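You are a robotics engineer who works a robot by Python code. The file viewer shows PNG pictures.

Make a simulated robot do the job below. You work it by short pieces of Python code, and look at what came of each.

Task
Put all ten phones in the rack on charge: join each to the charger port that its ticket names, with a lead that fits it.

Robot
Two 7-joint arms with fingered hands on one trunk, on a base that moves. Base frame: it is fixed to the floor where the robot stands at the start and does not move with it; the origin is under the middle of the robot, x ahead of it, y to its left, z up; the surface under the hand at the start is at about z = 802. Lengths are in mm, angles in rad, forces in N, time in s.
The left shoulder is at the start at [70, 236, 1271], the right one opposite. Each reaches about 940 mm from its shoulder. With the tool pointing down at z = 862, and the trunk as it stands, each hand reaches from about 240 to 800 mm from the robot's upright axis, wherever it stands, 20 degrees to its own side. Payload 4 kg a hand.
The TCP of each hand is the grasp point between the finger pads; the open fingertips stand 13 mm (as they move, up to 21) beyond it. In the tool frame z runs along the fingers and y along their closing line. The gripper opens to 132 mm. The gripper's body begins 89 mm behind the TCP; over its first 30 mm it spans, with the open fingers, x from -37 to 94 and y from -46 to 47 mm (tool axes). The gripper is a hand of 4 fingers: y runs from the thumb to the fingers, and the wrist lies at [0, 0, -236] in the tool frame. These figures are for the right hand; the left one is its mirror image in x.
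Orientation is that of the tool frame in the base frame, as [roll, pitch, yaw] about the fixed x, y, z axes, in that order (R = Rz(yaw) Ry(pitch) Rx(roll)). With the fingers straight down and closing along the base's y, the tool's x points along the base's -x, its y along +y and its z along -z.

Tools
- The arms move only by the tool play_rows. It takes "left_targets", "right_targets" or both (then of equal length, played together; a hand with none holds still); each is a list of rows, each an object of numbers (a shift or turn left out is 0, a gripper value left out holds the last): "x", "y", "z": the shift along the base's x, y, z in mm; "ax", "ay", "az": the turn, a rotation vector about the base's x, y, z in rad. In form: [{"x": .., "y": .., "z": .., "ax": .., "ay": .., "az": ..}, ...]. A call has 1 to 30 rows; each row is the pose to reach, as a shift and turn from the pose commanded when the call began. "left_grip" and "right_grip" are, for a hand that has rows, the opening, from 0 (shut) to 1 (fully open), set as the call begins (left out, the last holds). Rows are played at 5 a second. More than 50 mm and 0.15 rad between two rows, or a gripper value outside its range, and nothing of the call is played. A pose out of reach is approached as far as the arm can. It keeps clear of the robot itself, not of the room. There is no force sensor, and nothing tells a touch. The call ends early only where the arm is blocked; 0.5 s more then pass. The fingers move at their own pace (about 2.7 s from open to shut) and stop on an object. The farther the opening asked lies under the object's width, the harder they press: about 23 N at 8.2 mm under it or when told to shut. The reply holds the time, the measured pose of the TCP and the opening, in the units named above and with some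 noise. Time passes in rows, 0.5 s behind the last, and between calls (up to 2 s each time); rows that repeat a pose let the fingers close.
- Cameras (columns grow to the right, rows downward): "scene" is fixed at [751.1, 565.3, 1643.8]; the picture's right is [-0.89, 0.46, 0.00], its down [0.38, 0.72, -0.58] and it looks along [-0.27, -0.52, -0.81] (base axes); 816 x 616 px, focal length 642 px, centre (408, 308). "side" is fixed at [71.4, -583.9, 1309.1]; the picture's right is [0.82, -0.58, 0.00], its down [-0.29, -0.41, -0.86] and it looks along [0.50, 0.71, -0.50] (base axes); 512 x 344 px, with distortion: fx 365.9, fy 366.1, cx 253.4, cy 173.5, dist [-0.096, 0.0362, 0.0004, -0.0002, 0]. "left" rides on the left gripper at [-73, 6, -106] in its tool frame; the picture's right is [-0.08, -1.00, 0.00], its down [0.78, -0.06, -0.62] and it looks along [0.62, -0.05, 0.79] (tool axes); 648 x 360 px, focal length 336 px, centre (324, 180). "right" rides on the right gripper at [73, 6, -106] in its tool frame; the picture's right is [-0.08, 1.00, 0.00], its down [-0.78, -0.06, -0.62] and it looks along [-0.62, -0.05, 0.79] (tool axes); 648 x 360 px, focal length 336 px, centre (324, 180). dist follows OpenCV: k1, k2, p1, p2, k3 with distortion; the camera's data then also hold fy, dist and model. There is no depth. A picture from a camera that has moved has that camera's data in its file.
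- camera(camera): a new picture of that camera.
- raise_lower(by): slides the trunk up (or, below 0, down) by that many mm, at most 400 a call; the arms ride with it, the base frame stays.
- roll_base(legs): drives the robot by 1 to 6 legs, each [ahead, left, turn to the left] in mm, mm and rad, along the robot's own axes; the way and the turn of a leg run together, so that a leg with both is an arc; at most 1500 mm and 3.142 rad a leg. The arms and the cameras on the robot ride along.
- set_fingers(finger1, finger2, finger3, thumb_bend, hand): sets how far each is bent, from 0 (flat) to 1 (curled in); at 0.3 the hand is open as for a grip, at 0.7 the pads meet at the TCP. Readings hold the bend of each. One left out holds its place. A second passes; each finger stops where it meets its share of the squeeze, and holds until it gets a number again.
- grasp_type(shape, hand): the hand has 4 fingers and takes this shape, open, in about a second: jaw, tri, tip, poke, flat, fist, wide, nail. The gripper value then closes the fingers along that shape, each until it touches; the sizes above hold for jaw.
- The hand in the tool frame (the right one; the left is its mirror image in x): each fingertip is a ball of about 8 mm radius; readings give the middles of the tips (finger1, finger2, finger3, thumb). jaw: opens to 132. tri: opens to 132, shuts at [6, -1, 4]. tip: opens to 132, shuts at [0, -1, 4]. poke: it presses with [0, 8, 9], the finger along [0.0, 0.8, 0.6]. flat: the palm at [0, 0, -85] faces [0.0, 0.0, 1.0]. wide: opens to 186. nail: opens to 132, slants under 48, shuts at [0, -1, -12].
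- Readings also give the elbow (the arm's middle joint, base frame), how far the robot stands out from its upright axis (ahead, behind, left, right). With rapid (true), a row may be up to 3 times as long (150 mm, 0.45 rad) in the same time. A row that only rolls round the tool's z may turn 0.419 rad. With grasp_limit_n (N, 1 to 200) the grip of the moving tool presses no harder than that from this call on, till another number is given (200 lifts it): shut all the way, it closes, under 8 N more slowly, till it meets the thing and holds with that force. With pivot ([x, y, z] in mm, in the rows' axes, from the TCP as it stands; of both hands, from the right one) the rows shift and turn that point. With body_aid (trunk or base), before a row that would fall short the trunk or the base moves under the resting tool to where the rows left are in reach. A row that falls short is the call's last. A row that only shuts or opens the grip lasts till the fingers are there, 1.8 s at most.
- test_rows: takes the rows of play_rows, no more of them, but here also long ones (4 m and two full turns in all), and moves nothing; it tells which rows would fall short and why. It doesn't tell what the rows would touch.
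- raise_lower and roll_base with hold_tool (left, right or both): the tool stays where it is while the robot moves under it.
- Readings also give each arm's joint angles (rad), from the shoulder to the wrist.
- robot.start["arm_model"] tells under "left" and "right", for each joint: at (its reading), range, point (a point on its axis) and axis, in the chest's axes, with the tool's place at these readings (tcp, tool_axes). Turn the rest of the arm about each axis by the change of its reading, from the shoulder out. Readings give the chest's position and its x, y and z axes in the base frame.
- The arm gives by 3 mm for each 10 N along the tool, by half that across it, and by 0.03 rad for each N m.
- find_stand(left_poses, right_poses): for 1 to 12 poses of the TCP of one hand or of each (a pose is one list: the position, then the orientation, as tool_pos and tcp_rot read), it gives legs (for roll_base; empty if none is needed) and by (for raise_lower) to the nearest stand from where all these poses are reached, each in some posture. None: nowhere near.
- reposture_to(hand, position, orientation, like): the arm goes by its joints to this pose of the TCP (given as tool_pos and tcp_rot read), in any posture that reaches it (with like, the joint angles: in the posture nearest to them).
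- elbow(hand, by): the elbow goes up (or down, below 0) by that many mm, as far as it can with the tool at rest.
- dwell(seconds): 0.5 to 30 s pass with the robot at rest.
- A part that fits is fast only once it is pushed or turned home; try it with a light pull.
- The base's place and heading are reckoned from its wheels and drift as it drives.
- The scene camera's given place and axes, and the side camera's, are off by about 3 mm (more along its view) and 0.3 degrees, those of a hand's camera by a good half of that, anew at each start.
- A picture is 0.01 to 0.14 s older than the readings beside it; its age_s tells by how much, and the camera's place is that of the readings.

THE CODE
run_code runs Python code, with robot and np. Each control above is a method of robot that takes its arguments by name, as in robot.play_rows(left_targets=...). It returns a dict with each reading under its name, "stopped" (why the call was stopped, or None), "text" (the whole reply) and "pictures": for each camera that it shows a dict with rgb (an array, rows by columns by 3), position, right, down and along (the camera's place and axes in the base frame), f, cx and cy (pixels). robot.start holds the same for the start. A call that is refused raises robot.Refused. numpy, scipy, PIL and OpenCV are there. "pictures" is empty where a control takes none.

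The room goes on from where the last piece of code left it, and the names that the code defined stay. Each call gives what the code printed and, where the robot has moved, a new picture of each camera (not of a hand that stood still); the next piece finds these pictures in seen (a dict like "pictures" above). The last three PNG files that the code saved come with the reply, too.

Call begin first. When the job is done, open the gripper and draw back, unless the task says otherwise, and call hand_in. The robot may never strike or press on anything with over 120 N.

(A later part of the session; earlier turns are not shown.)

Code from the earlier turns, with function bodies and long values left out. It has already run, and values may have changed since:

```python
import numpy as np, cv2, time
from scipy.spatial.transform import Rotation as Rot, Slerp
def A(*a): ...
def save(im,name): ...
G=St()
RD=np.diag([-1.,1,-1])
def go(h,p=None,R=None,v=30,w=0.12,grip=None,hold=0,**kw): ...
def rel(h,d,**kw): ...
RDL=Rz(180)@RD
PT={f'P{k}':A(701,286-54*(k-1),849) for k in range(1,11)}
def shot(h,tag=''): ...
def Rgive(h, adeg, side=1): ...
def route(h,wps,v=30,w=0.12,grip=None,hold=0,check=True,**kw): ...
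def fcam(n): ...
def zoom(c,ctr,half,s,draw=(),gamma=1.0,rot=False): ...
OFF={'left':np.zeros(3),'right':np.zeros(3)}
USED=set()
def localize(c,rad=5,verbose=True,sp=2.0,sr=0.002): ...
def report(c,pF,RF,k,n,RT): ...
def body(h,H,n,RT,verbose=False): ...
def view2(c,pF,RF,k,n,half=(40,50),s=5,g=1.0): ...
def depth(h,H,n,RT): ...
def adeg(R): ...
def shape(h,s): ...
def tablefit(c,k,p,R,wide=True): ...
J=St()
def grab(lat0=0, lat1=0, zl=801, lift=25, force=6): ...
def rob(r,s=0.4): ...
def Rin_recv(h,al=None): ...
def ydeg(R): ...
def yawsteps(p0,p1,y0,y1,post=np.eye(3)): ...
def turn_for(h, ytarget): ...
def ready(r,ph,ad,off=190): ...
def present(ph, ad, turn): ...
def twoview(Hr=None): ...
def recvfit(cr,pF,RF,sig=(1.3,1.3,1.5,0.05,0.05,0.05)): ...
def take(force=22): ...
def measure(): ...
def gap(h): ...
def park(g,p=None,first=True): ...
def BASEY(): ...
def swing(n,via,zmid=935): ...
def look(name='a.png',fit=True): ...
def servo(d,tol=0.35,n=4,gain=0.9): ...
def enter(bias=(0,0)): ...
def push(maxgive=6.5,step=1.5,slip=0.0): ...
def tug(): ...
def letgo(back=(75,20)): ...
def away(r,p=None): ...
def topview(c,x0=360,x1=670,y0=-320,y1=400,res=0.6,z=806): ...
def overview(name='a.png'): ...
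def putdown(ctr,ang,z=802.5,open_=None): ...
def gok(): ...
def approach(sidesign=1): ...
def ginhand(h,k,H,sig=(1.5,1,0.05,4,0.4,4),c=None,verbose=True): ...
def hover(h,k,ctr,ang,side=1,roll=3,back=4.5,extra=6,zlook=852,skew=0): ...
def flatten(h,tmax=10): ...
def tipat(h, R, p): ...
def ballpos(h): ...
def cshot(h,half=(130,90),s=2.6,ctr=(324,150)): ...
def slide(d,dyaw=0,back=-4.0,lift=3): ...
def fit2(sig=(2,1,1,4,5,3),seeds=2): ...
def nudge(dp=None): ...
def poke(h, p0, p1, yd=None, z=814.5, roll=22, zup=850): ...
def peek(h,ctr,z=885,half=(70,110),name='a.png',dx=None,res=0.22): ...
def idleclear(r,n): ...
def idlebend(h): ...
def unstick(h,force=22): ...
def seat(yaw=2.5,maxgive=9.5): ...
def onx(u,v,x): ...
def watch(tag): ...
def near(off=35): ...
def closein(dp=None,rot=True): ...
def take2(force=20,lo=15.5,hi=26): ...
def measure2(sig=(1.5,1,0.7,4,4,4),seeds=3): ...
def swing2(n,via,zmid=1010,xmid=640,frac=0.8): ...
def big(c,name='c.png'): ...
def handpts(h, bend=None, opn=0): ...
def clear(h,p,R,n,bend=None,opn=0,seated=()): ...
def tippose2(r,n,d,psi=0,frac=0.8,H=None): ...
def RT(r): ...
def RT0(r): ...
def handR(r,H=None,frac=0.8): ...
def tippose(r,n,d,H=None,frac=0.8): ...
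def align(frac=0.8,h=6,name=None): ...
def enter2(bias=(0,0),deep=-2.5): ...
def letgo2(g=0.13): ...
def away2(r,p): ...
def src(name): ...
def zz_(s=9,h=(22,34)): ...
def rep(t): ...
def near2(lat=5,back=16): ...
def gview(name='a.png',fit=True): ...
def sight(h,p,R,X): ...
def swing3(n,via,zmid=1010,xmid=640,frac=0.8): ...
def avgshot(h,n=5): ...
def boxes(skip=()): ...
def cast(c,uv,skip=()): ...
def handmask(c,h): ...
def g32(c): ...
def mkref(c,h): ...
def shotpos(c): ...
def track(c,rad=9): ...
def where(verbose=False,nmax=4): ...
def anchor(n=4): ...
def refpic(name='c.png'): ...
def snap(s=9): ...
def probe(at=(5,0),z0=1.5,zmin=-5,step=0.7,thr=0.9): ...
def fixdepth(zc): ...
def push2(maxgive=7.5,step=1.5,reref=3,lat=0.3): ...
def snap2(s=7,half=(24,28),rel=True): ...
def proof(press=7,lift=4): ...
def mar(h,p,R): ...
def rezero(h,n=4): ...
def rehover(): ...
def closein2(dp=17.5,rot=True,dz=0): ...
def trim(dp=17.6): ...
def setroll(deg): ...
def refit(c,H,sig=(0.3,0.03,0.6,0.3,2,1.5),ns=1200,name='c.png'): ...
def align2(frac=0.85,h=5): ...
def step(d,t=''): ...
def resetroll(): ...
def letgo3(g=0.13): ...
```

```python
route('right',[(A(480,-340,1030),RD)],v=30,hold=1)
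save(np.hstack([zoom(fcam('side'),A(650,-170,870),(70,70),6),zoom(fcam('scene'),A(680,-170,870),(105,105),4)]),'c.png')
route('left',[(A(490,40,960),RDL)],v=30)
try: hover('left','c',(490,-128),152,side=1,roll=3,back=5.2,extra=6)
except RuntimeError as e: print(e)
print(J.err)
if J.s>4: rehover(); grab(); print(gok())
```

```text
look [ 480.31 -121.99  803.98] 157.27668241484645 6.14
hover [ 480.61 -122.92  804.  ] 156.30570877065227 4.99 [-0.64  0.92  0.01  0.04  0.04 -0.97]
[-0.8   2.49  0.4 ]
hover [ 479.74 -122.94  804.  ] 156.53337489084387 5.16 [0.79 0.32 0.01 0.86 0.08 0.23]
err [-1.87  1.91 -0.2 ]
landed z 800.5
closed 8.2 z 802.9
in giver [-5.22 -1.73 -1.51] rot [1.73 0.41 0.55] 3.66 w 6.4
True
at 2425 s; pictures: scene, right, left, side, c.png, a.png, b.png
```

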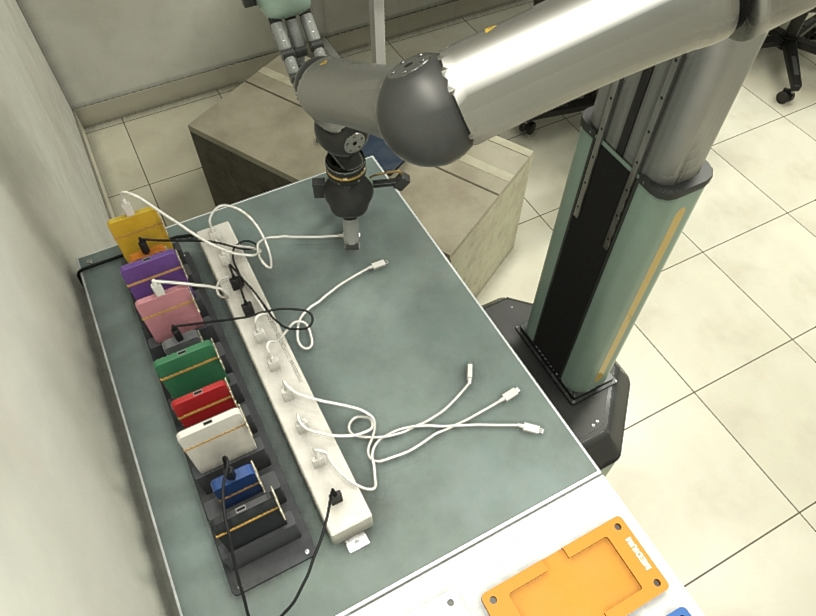

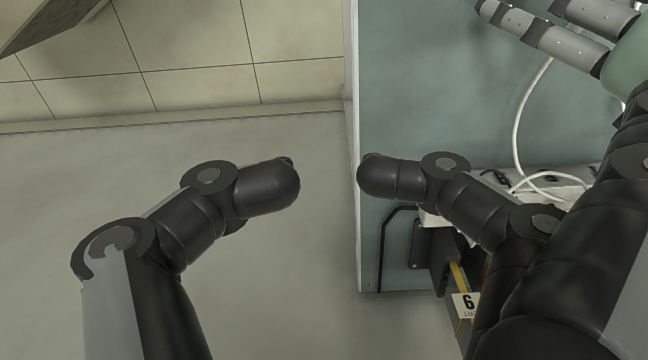

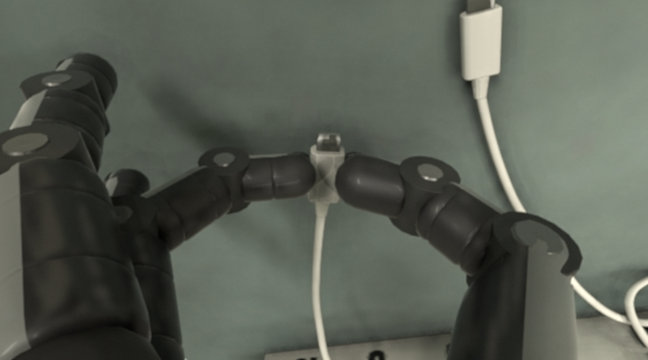

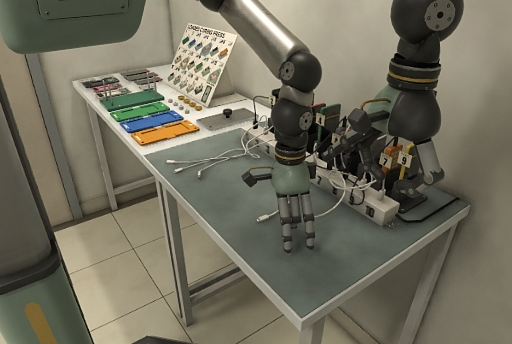

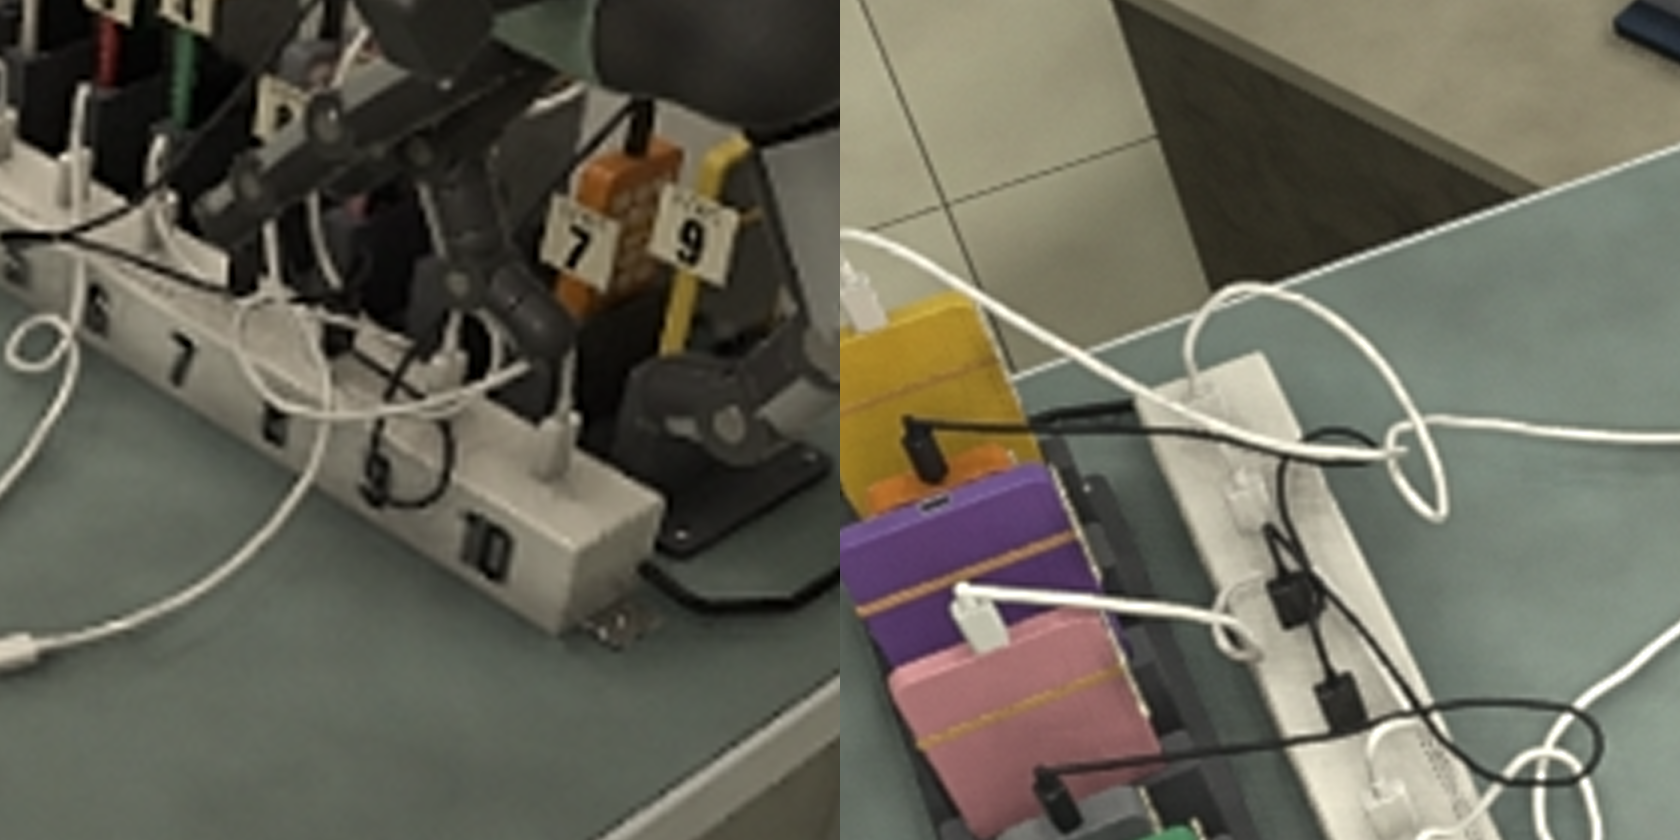

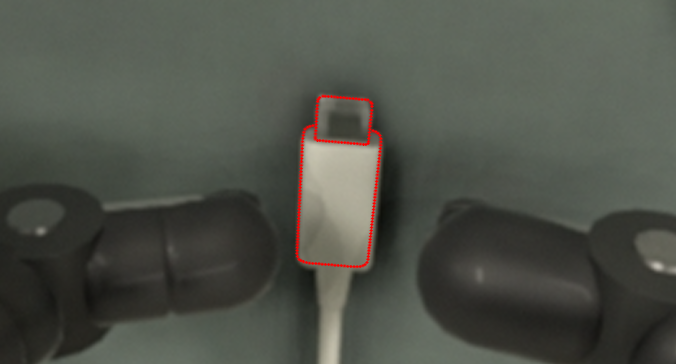

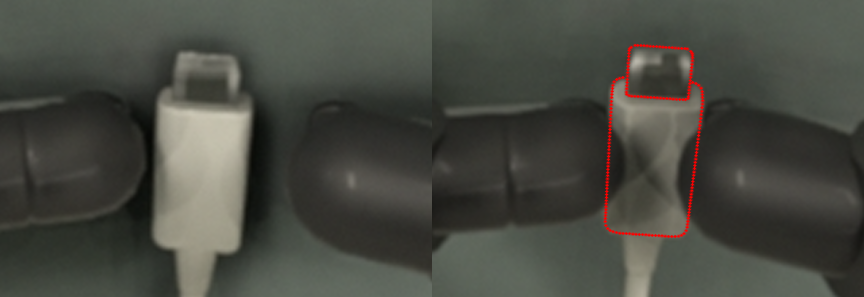

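```python
ph=(470,-110,940)
ready('right',ph,55)
present(ph,55,-1)
gview('b.png'); print(G.last['left_width'])
```

```text
in giver [-5.31 -1.79 -1.5 ] rot [ 3.93  0.03 -1.31] 3.69 w 6.4
6.4
at 2440 s; pictures: scene, right, left, side, b.png
```

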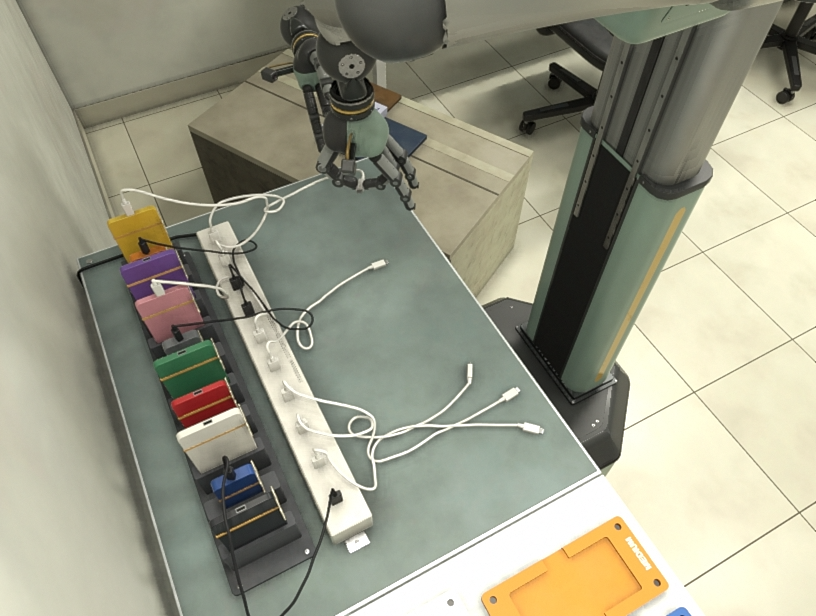

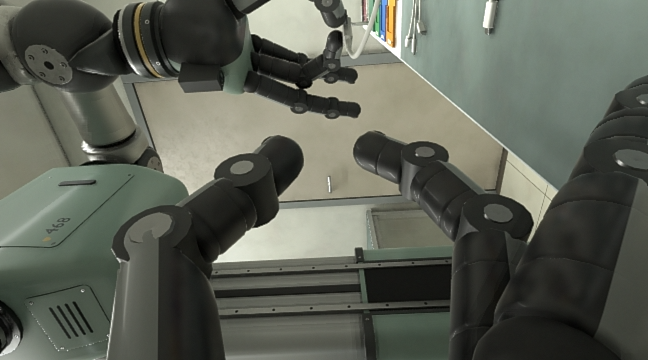

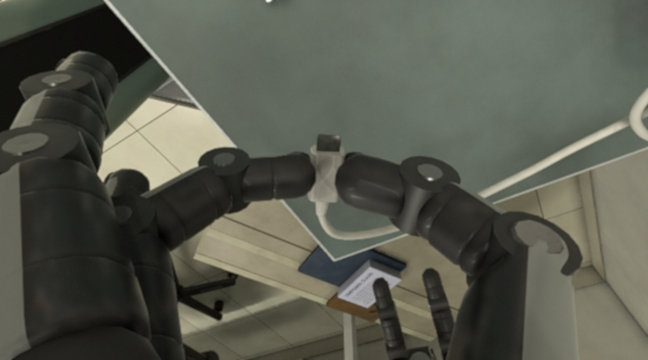

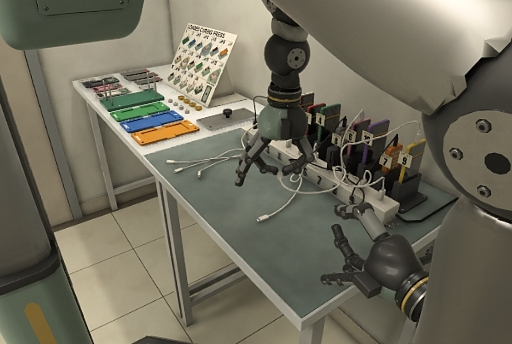

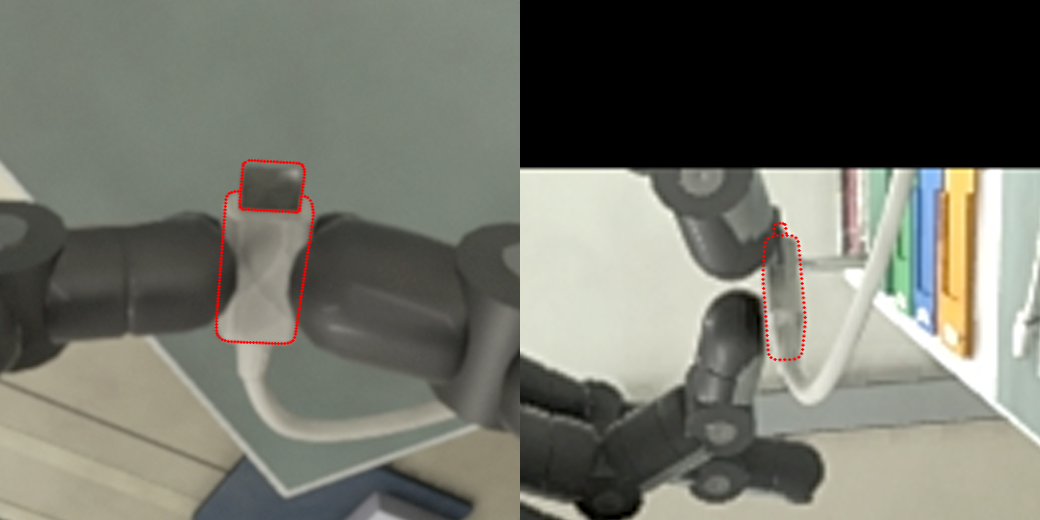

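```python
resetroll(); near2(lat=7); fit2(sig=(1.5,1,1.5,3,4,3)); import shutil; im1=np.array(__import__('PIL.Image').Image.open('a.png')); save(im1,'b.png')
if np.abs(J.pin-A(-32.5,3.5,0)).max()<3.2:
    closein2(18.3,rot=False); fit2(sig=(1.5,1,1,2,4,3))
```

```text
fit2 [-0.    0.36 -0.6  -2.4   0.64  0.42  0.14 -0.83  0.67] 3.37 giver [-5.3  -1.44 -0.82] pinch in plug [-31.42   4.32   1.33] rot [-2.7   0.88  0.42]
closein [13.12 -4.32 -1.33]
fit2 [-0.49 -0.08  1.16 -0.09  0.22 -0.09 -0.56 -0.67 -0.67] 3.64 giver [-4.83 -1.42 -1.97] pinch in plug [-19.25  -0.16  -0.06] rot [-2.8   1.1   0.32]
at 2446 s; pictures: scene, right, side, b.png, a.png
```

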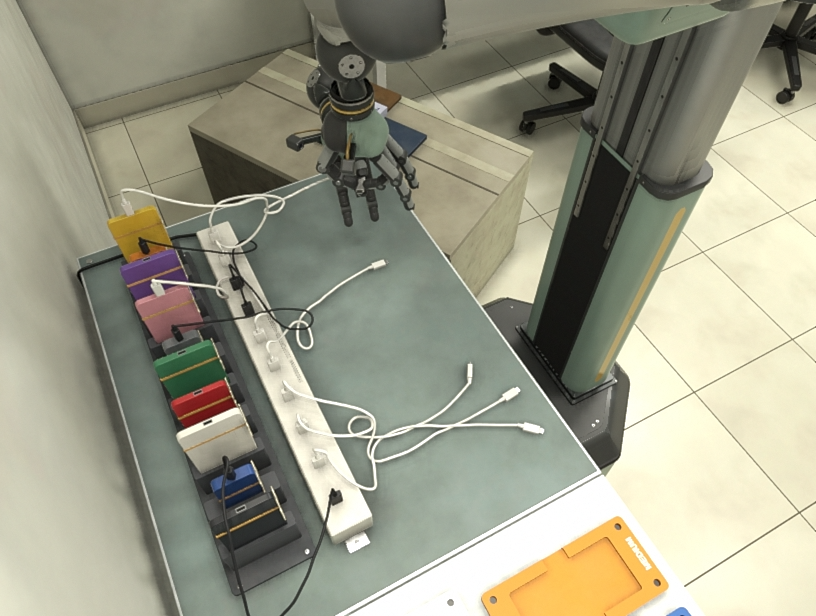

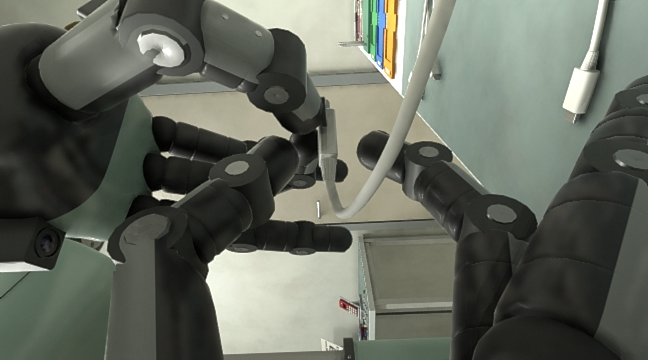

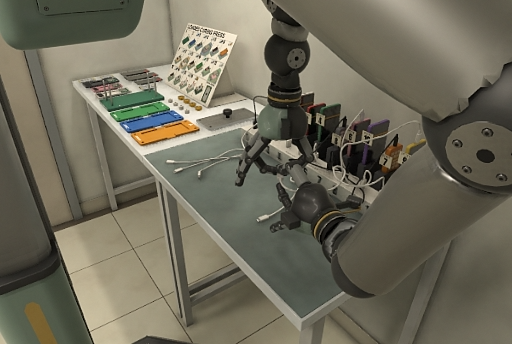

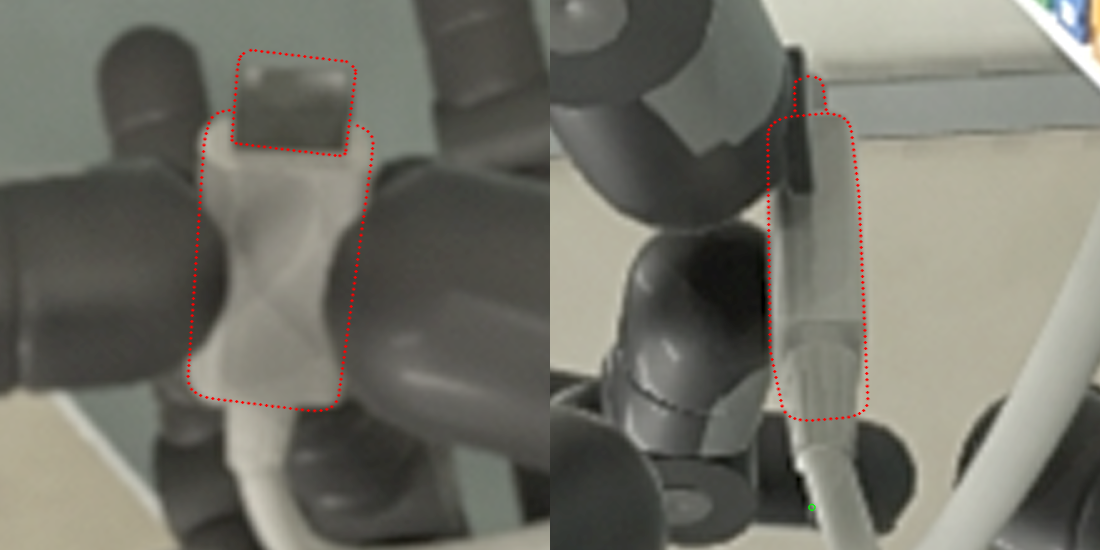

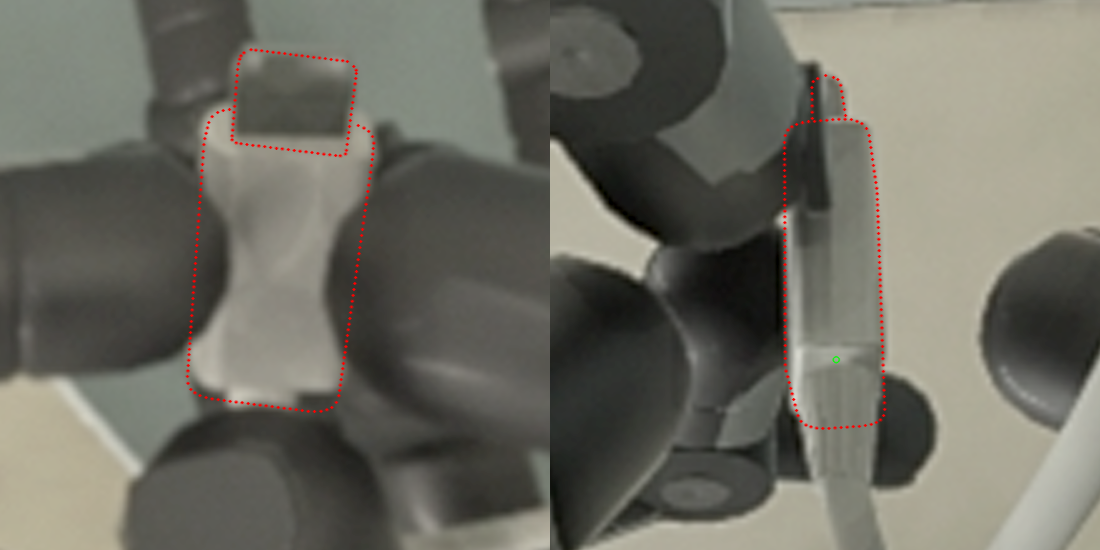

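```python
trim(17.5); take2()
```

```text
trim [1.75 0.16 0.03]
receiver gap 19.7 [[23.5, 79.1, 2.8], [-0.4, 8.5, 3.8], [-23.1, 88.9, -0.1], [0.1, -11.2, 3.0]]
receiver gap 17.8 [[23.0, 77.3, 2.9], [0.0, 9.4, 5.5], [-23.8, 88.1, -1.7], [0.0, -8.4, 2.7]]
in receiver [17.57  0.12 -1.04] rot [-2.26 -4.69  4.94] rel [ 1.05 -0.66  1.03] 3.08
at 2457 s; pictures: scene, right, left, side, c.png, b.png
```

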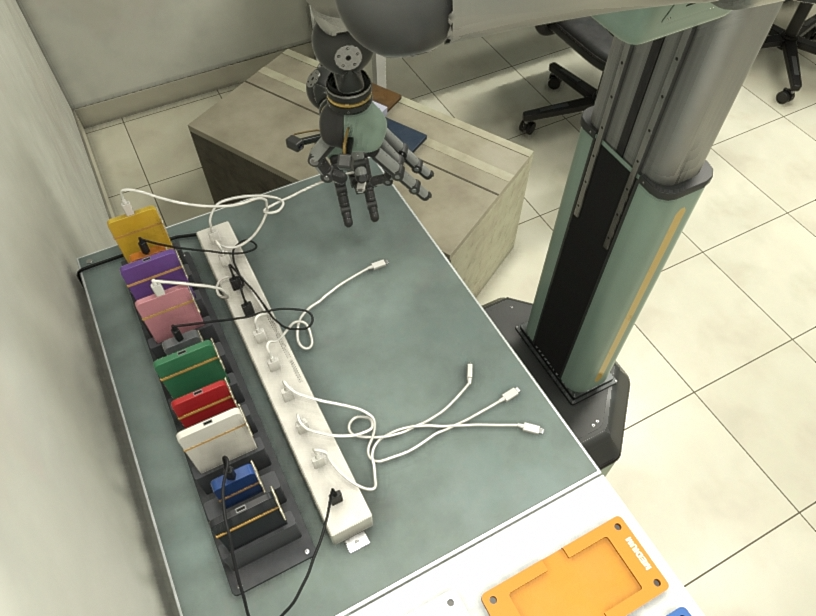

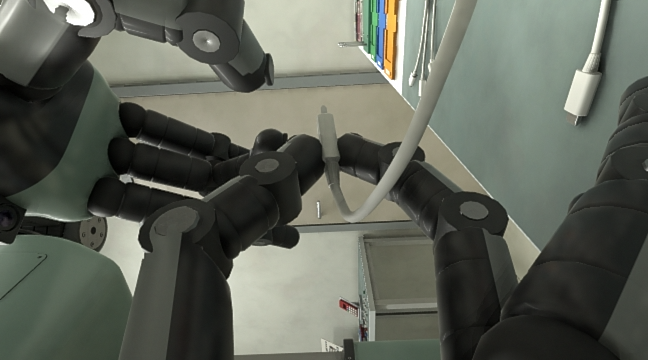

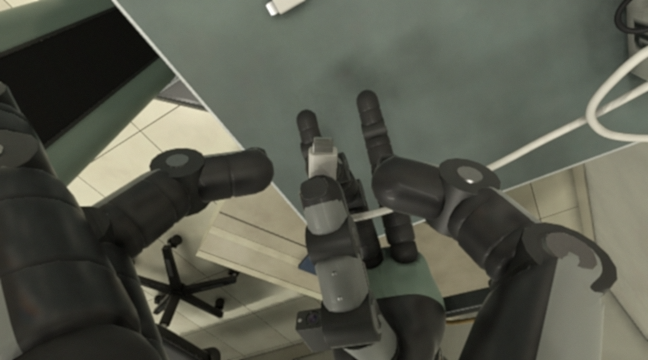

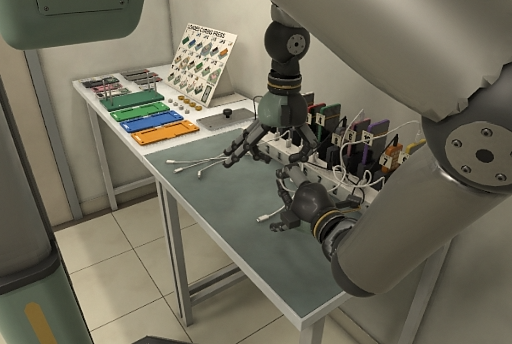

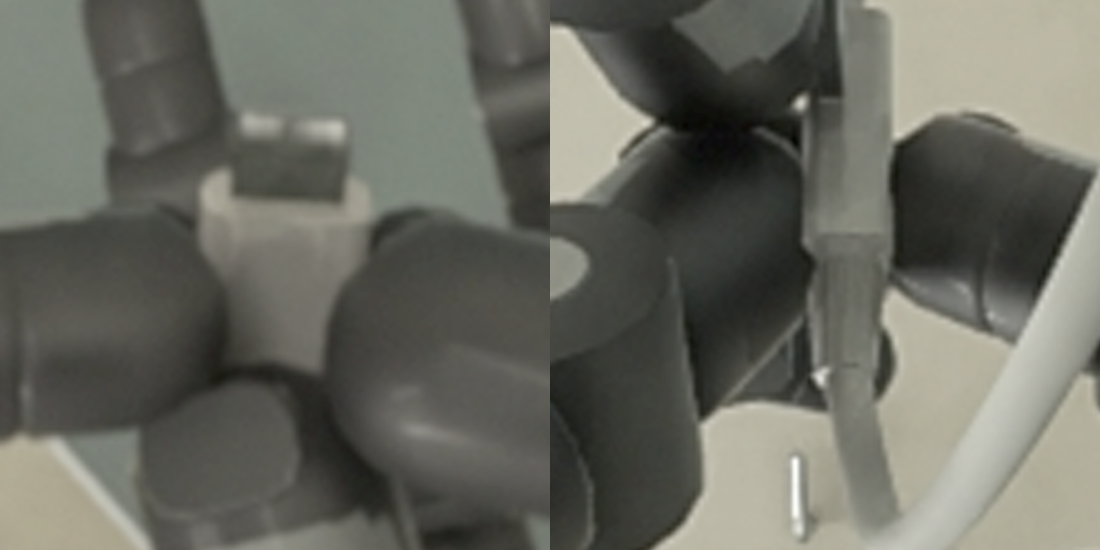

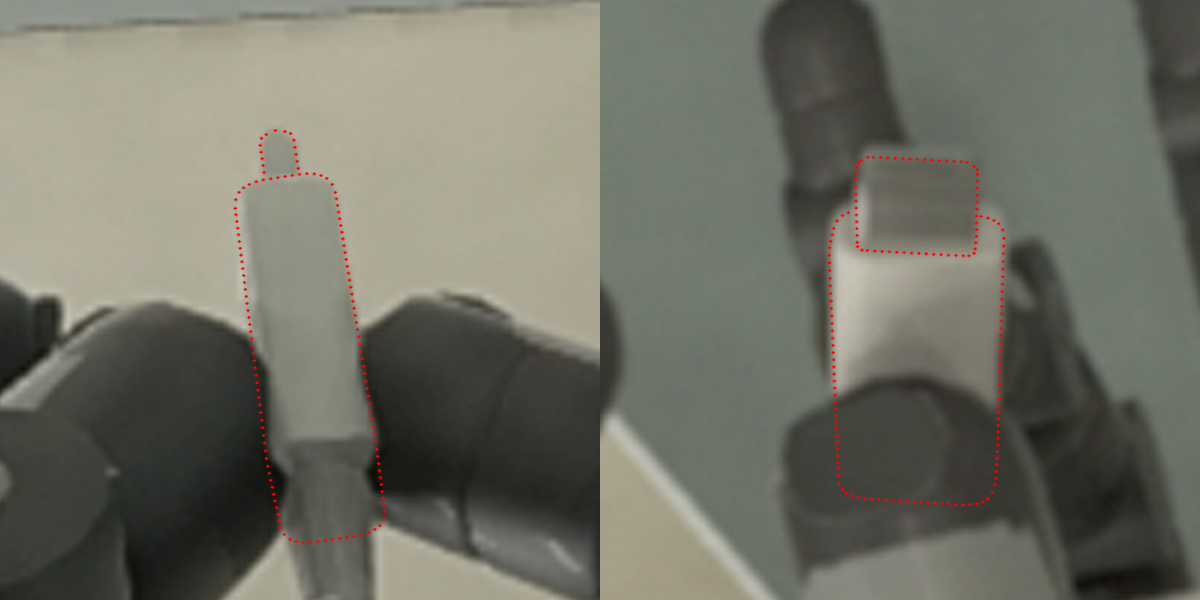

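```python
setroll(-0.5)
park('left',(480,300,1030))
J.psi=0; J.ref=None; r='right'; n='purple'; J.n=n
p,R=tippose(r,n,(0,0,-7.5)); print(clear(r,p+OFF[r],R,n,None,0),clear(r,p+OFF[r],R,n,0.02,5),G.last['right_bend'],mar(r,p,R))
swing3(n,[(-6,0,50),(-2,0,25)])
look(); big(J.c)
```

```text
[(8.2, 'purple', 'thumb'), (22.7, 'plug_pink', 'f2'), (37.6, 'plug_orange', 'thumb')] [(10.3, 'purple', 'thumb'), (19.3, 'plug_pink', 'f2'), (33.3, 'plug_orange', 'thumb')] [0.01, 0.7, 0.02, 0.69] (0.33, [0.53, -0.07, -0.14, 1.37, -0.58, -1.54, -0.81])
loc None d [ 0.3  3.2 -0.2] [ 0. -0. -0.]
fit [ 0.   -0.   -1.22  1.26 -4.83  0.19] 2.97
tip-socket [-1.26 -0.32 24.59] tilt [-6.07 -0.35 -1.58]
at 2479 s; pictures: scene, right, left, side, a.png, c.png
```

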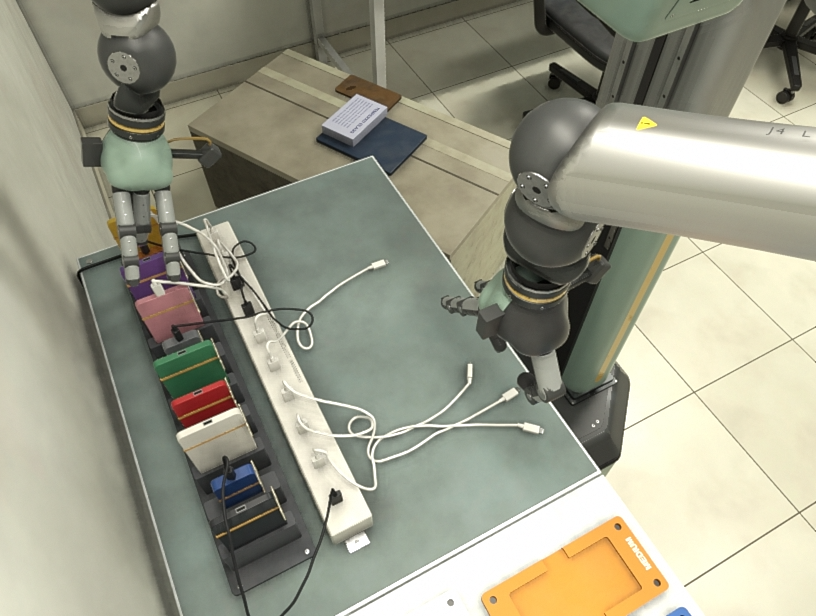

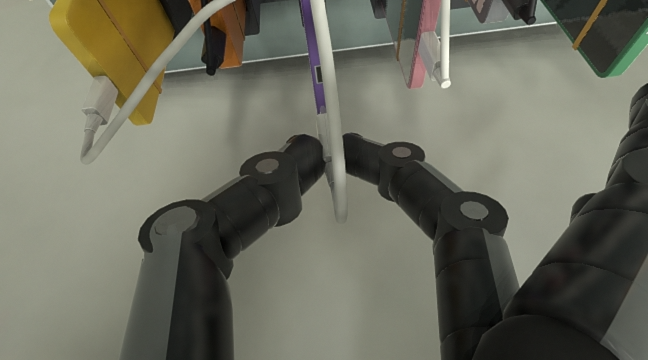

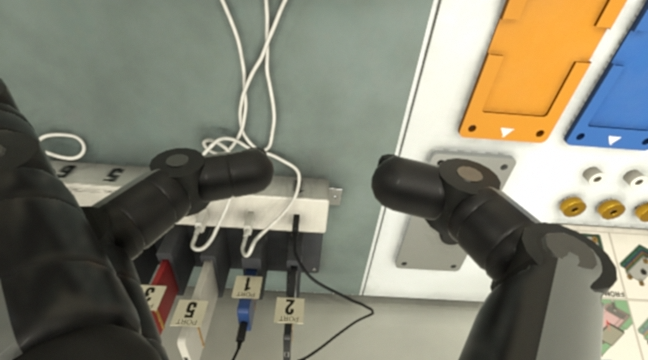

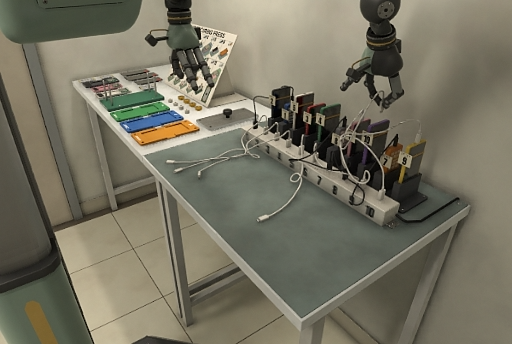

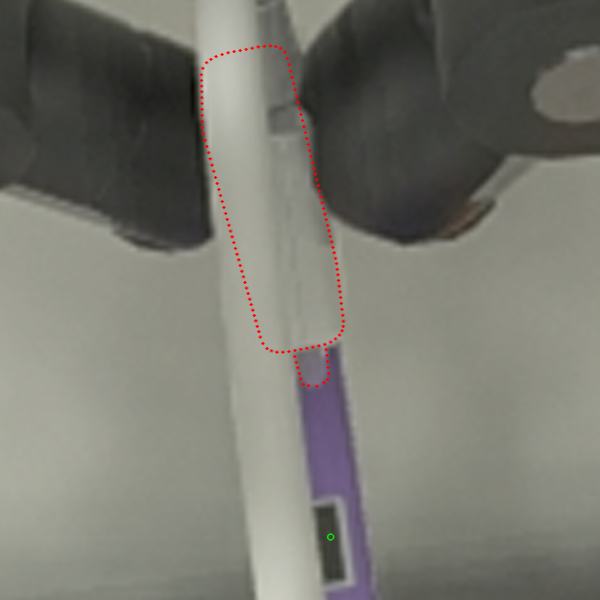

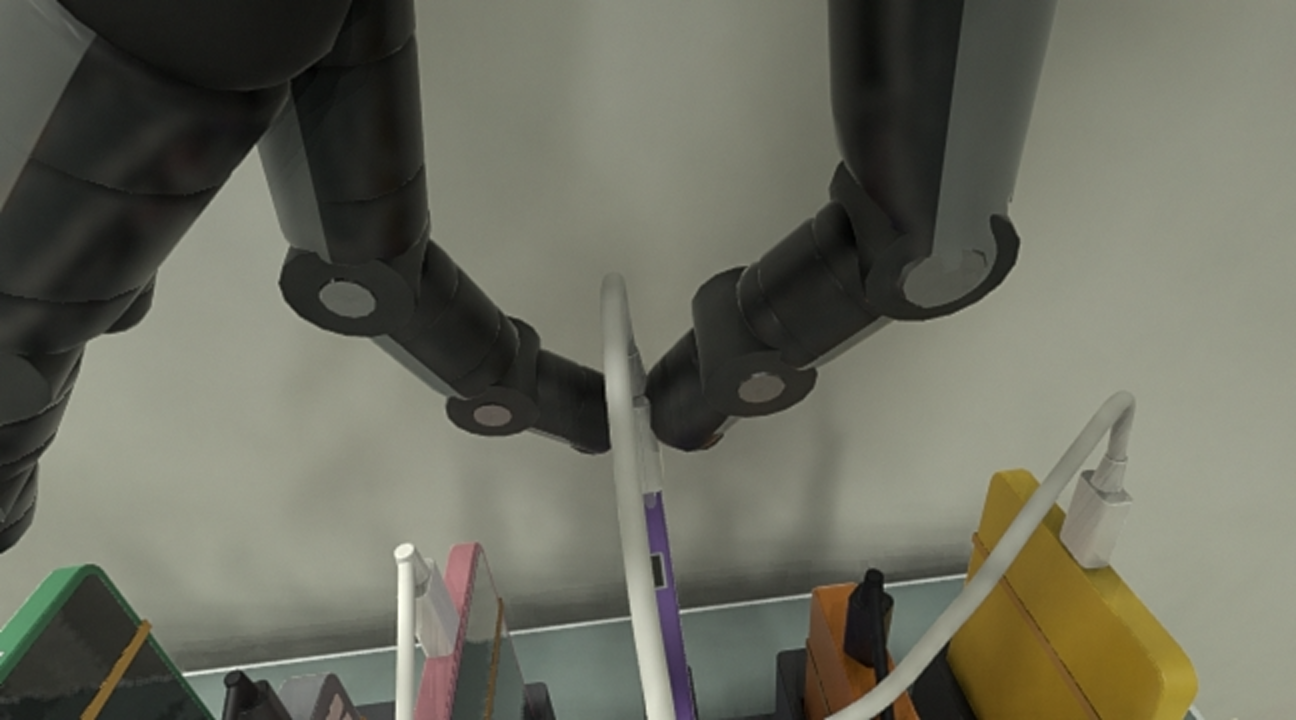

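```python
go(r,*tippose(r,n,(0,-22,25)),v=6,hold=2); c1=localize(shot(r))
H1=refit(c1,J.H,sig=(0.3,0.03,0.5,0.3,2,1.5))
go(r,*tippose(r,n,(0,12,12)),v=6,hold=2); c2=localize(shot(r))
save(np.hstack([zoom(c,(324,100),(130,100),3,[('pt',PT[n])],rot=True) for c in (c1,c2)]),'a.png')
```

```text
loc purple:0.0 d [ 0.6   2.39 -0.07] [-0.01 -0.   -0.01]
refit [-0.29  0.   -1.25  0.03  2.89  0.99] 2.41
loc purple:0.0 d [0.56 2.81 0.09] [-0. -0. -0.]
at 2482 s; pictures: scene, right, side, c.png, a.png
```

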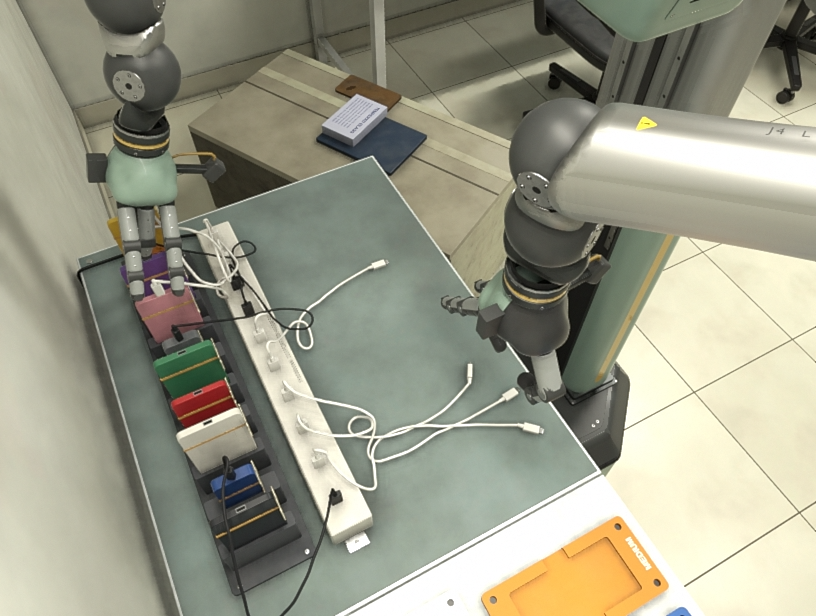

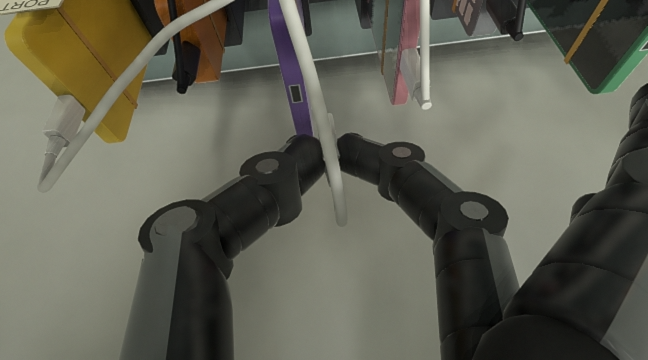

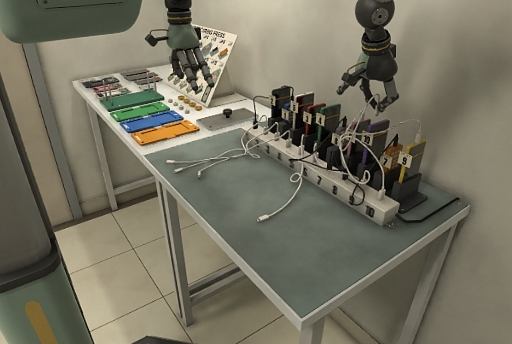

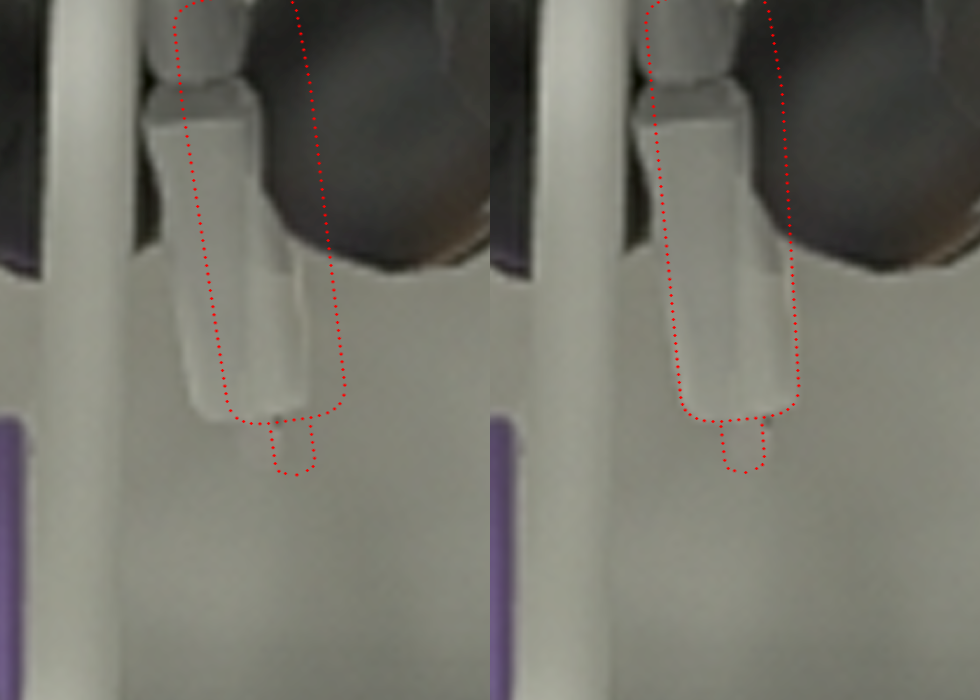

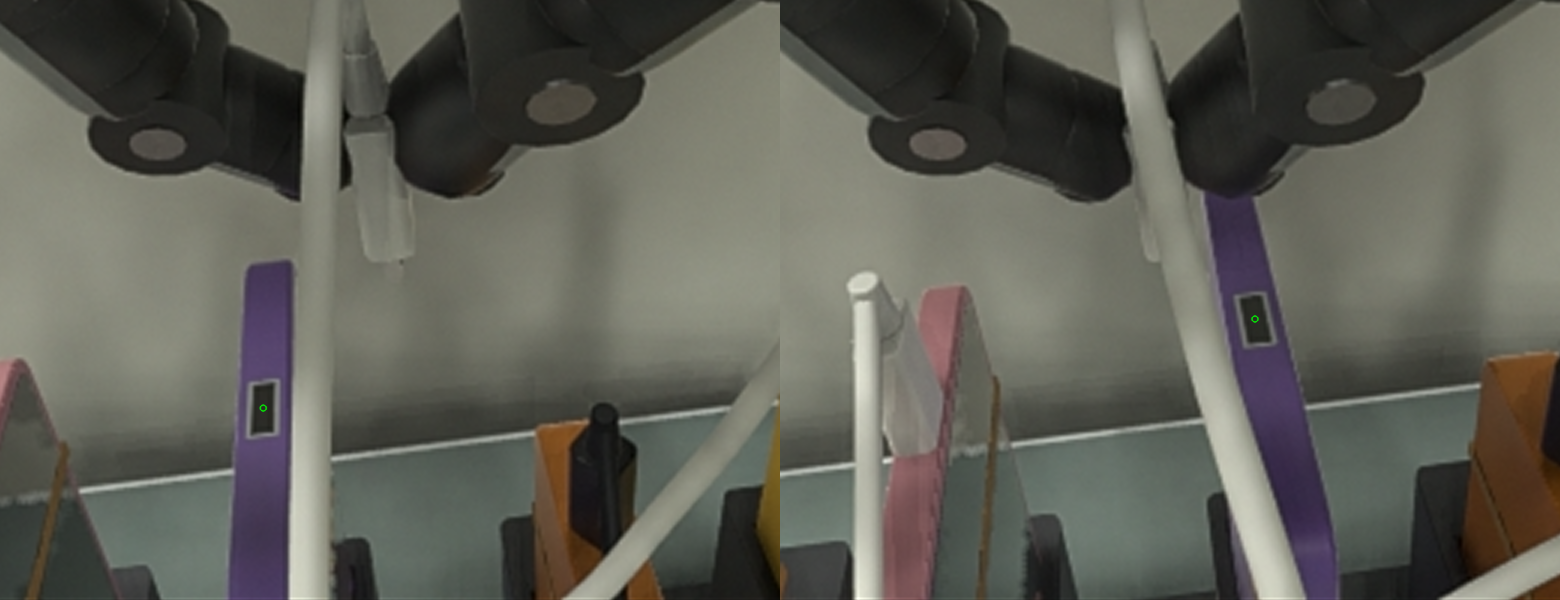

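```python
H0=dict(J.H,p=J.H['p']-2.05*J.H['R'][:,2])
H1=refit(c1,H0,sig=(0.2,0.03,0.2,0.3,0.5,0.7),ns=0)
print(G.last['right_fingertips'],np.degrees(Rot.from_matrix(Rin_recv(r).T@H1['R']).as_rotvec()),H1['p'])
```

```text
refit [-0.3   0.01 -0.09  0.02 -0.07  0.68] 2.77
[[22.7, 103.3, -12.9], [0.0, 9.4, 5.5], [-23.2, 102.2, -12.2], [0.0, -8.4, 2.7]] [-0.51 -4.76  5.62] [ 5.72  1.77 20.61]
at 2482 s; pictures: c.png
```

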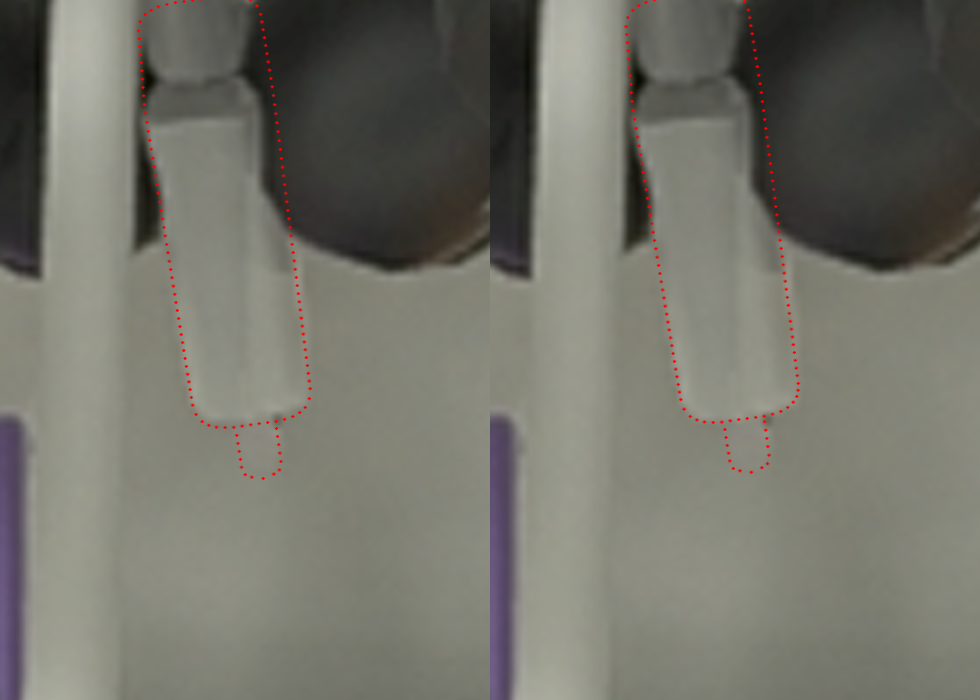

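```python
c1b=dict(c1); c1b['tool']=c1['loc']
H1=refit(c1b,J.H,sig=(0.2,0.03,0.3,0.3,0.5,0.7),ns=0)
print(np.degrees(Rot.from_matrix(Rin_recv(r).T@H1['R']).as_rotvec()),H1['p'],J.H['p'])
J.H=H1
go(r,*tippose(r,n,(4,8,5),frac=0.85),v=4,hold=2); anchor(1); refpic('a.png')
```

```text
refit [-0.02  0.    0.18 -0.01 -0.25  0.04] 2.92
[-0.5  -4.94  4.98] [ 5.91 -0.62 20.64] [ 5.94 -0.37 20.67]
loc purple:0.0 d [-0.14  3.12 -0.61] [-0.    0.01 -0.  ]
anchor sd [0. 0. 0.] features 50
[5.23 8.05 5.81] 33
at 2483 s; pictures: scene, right, side, c.png, a.png
```

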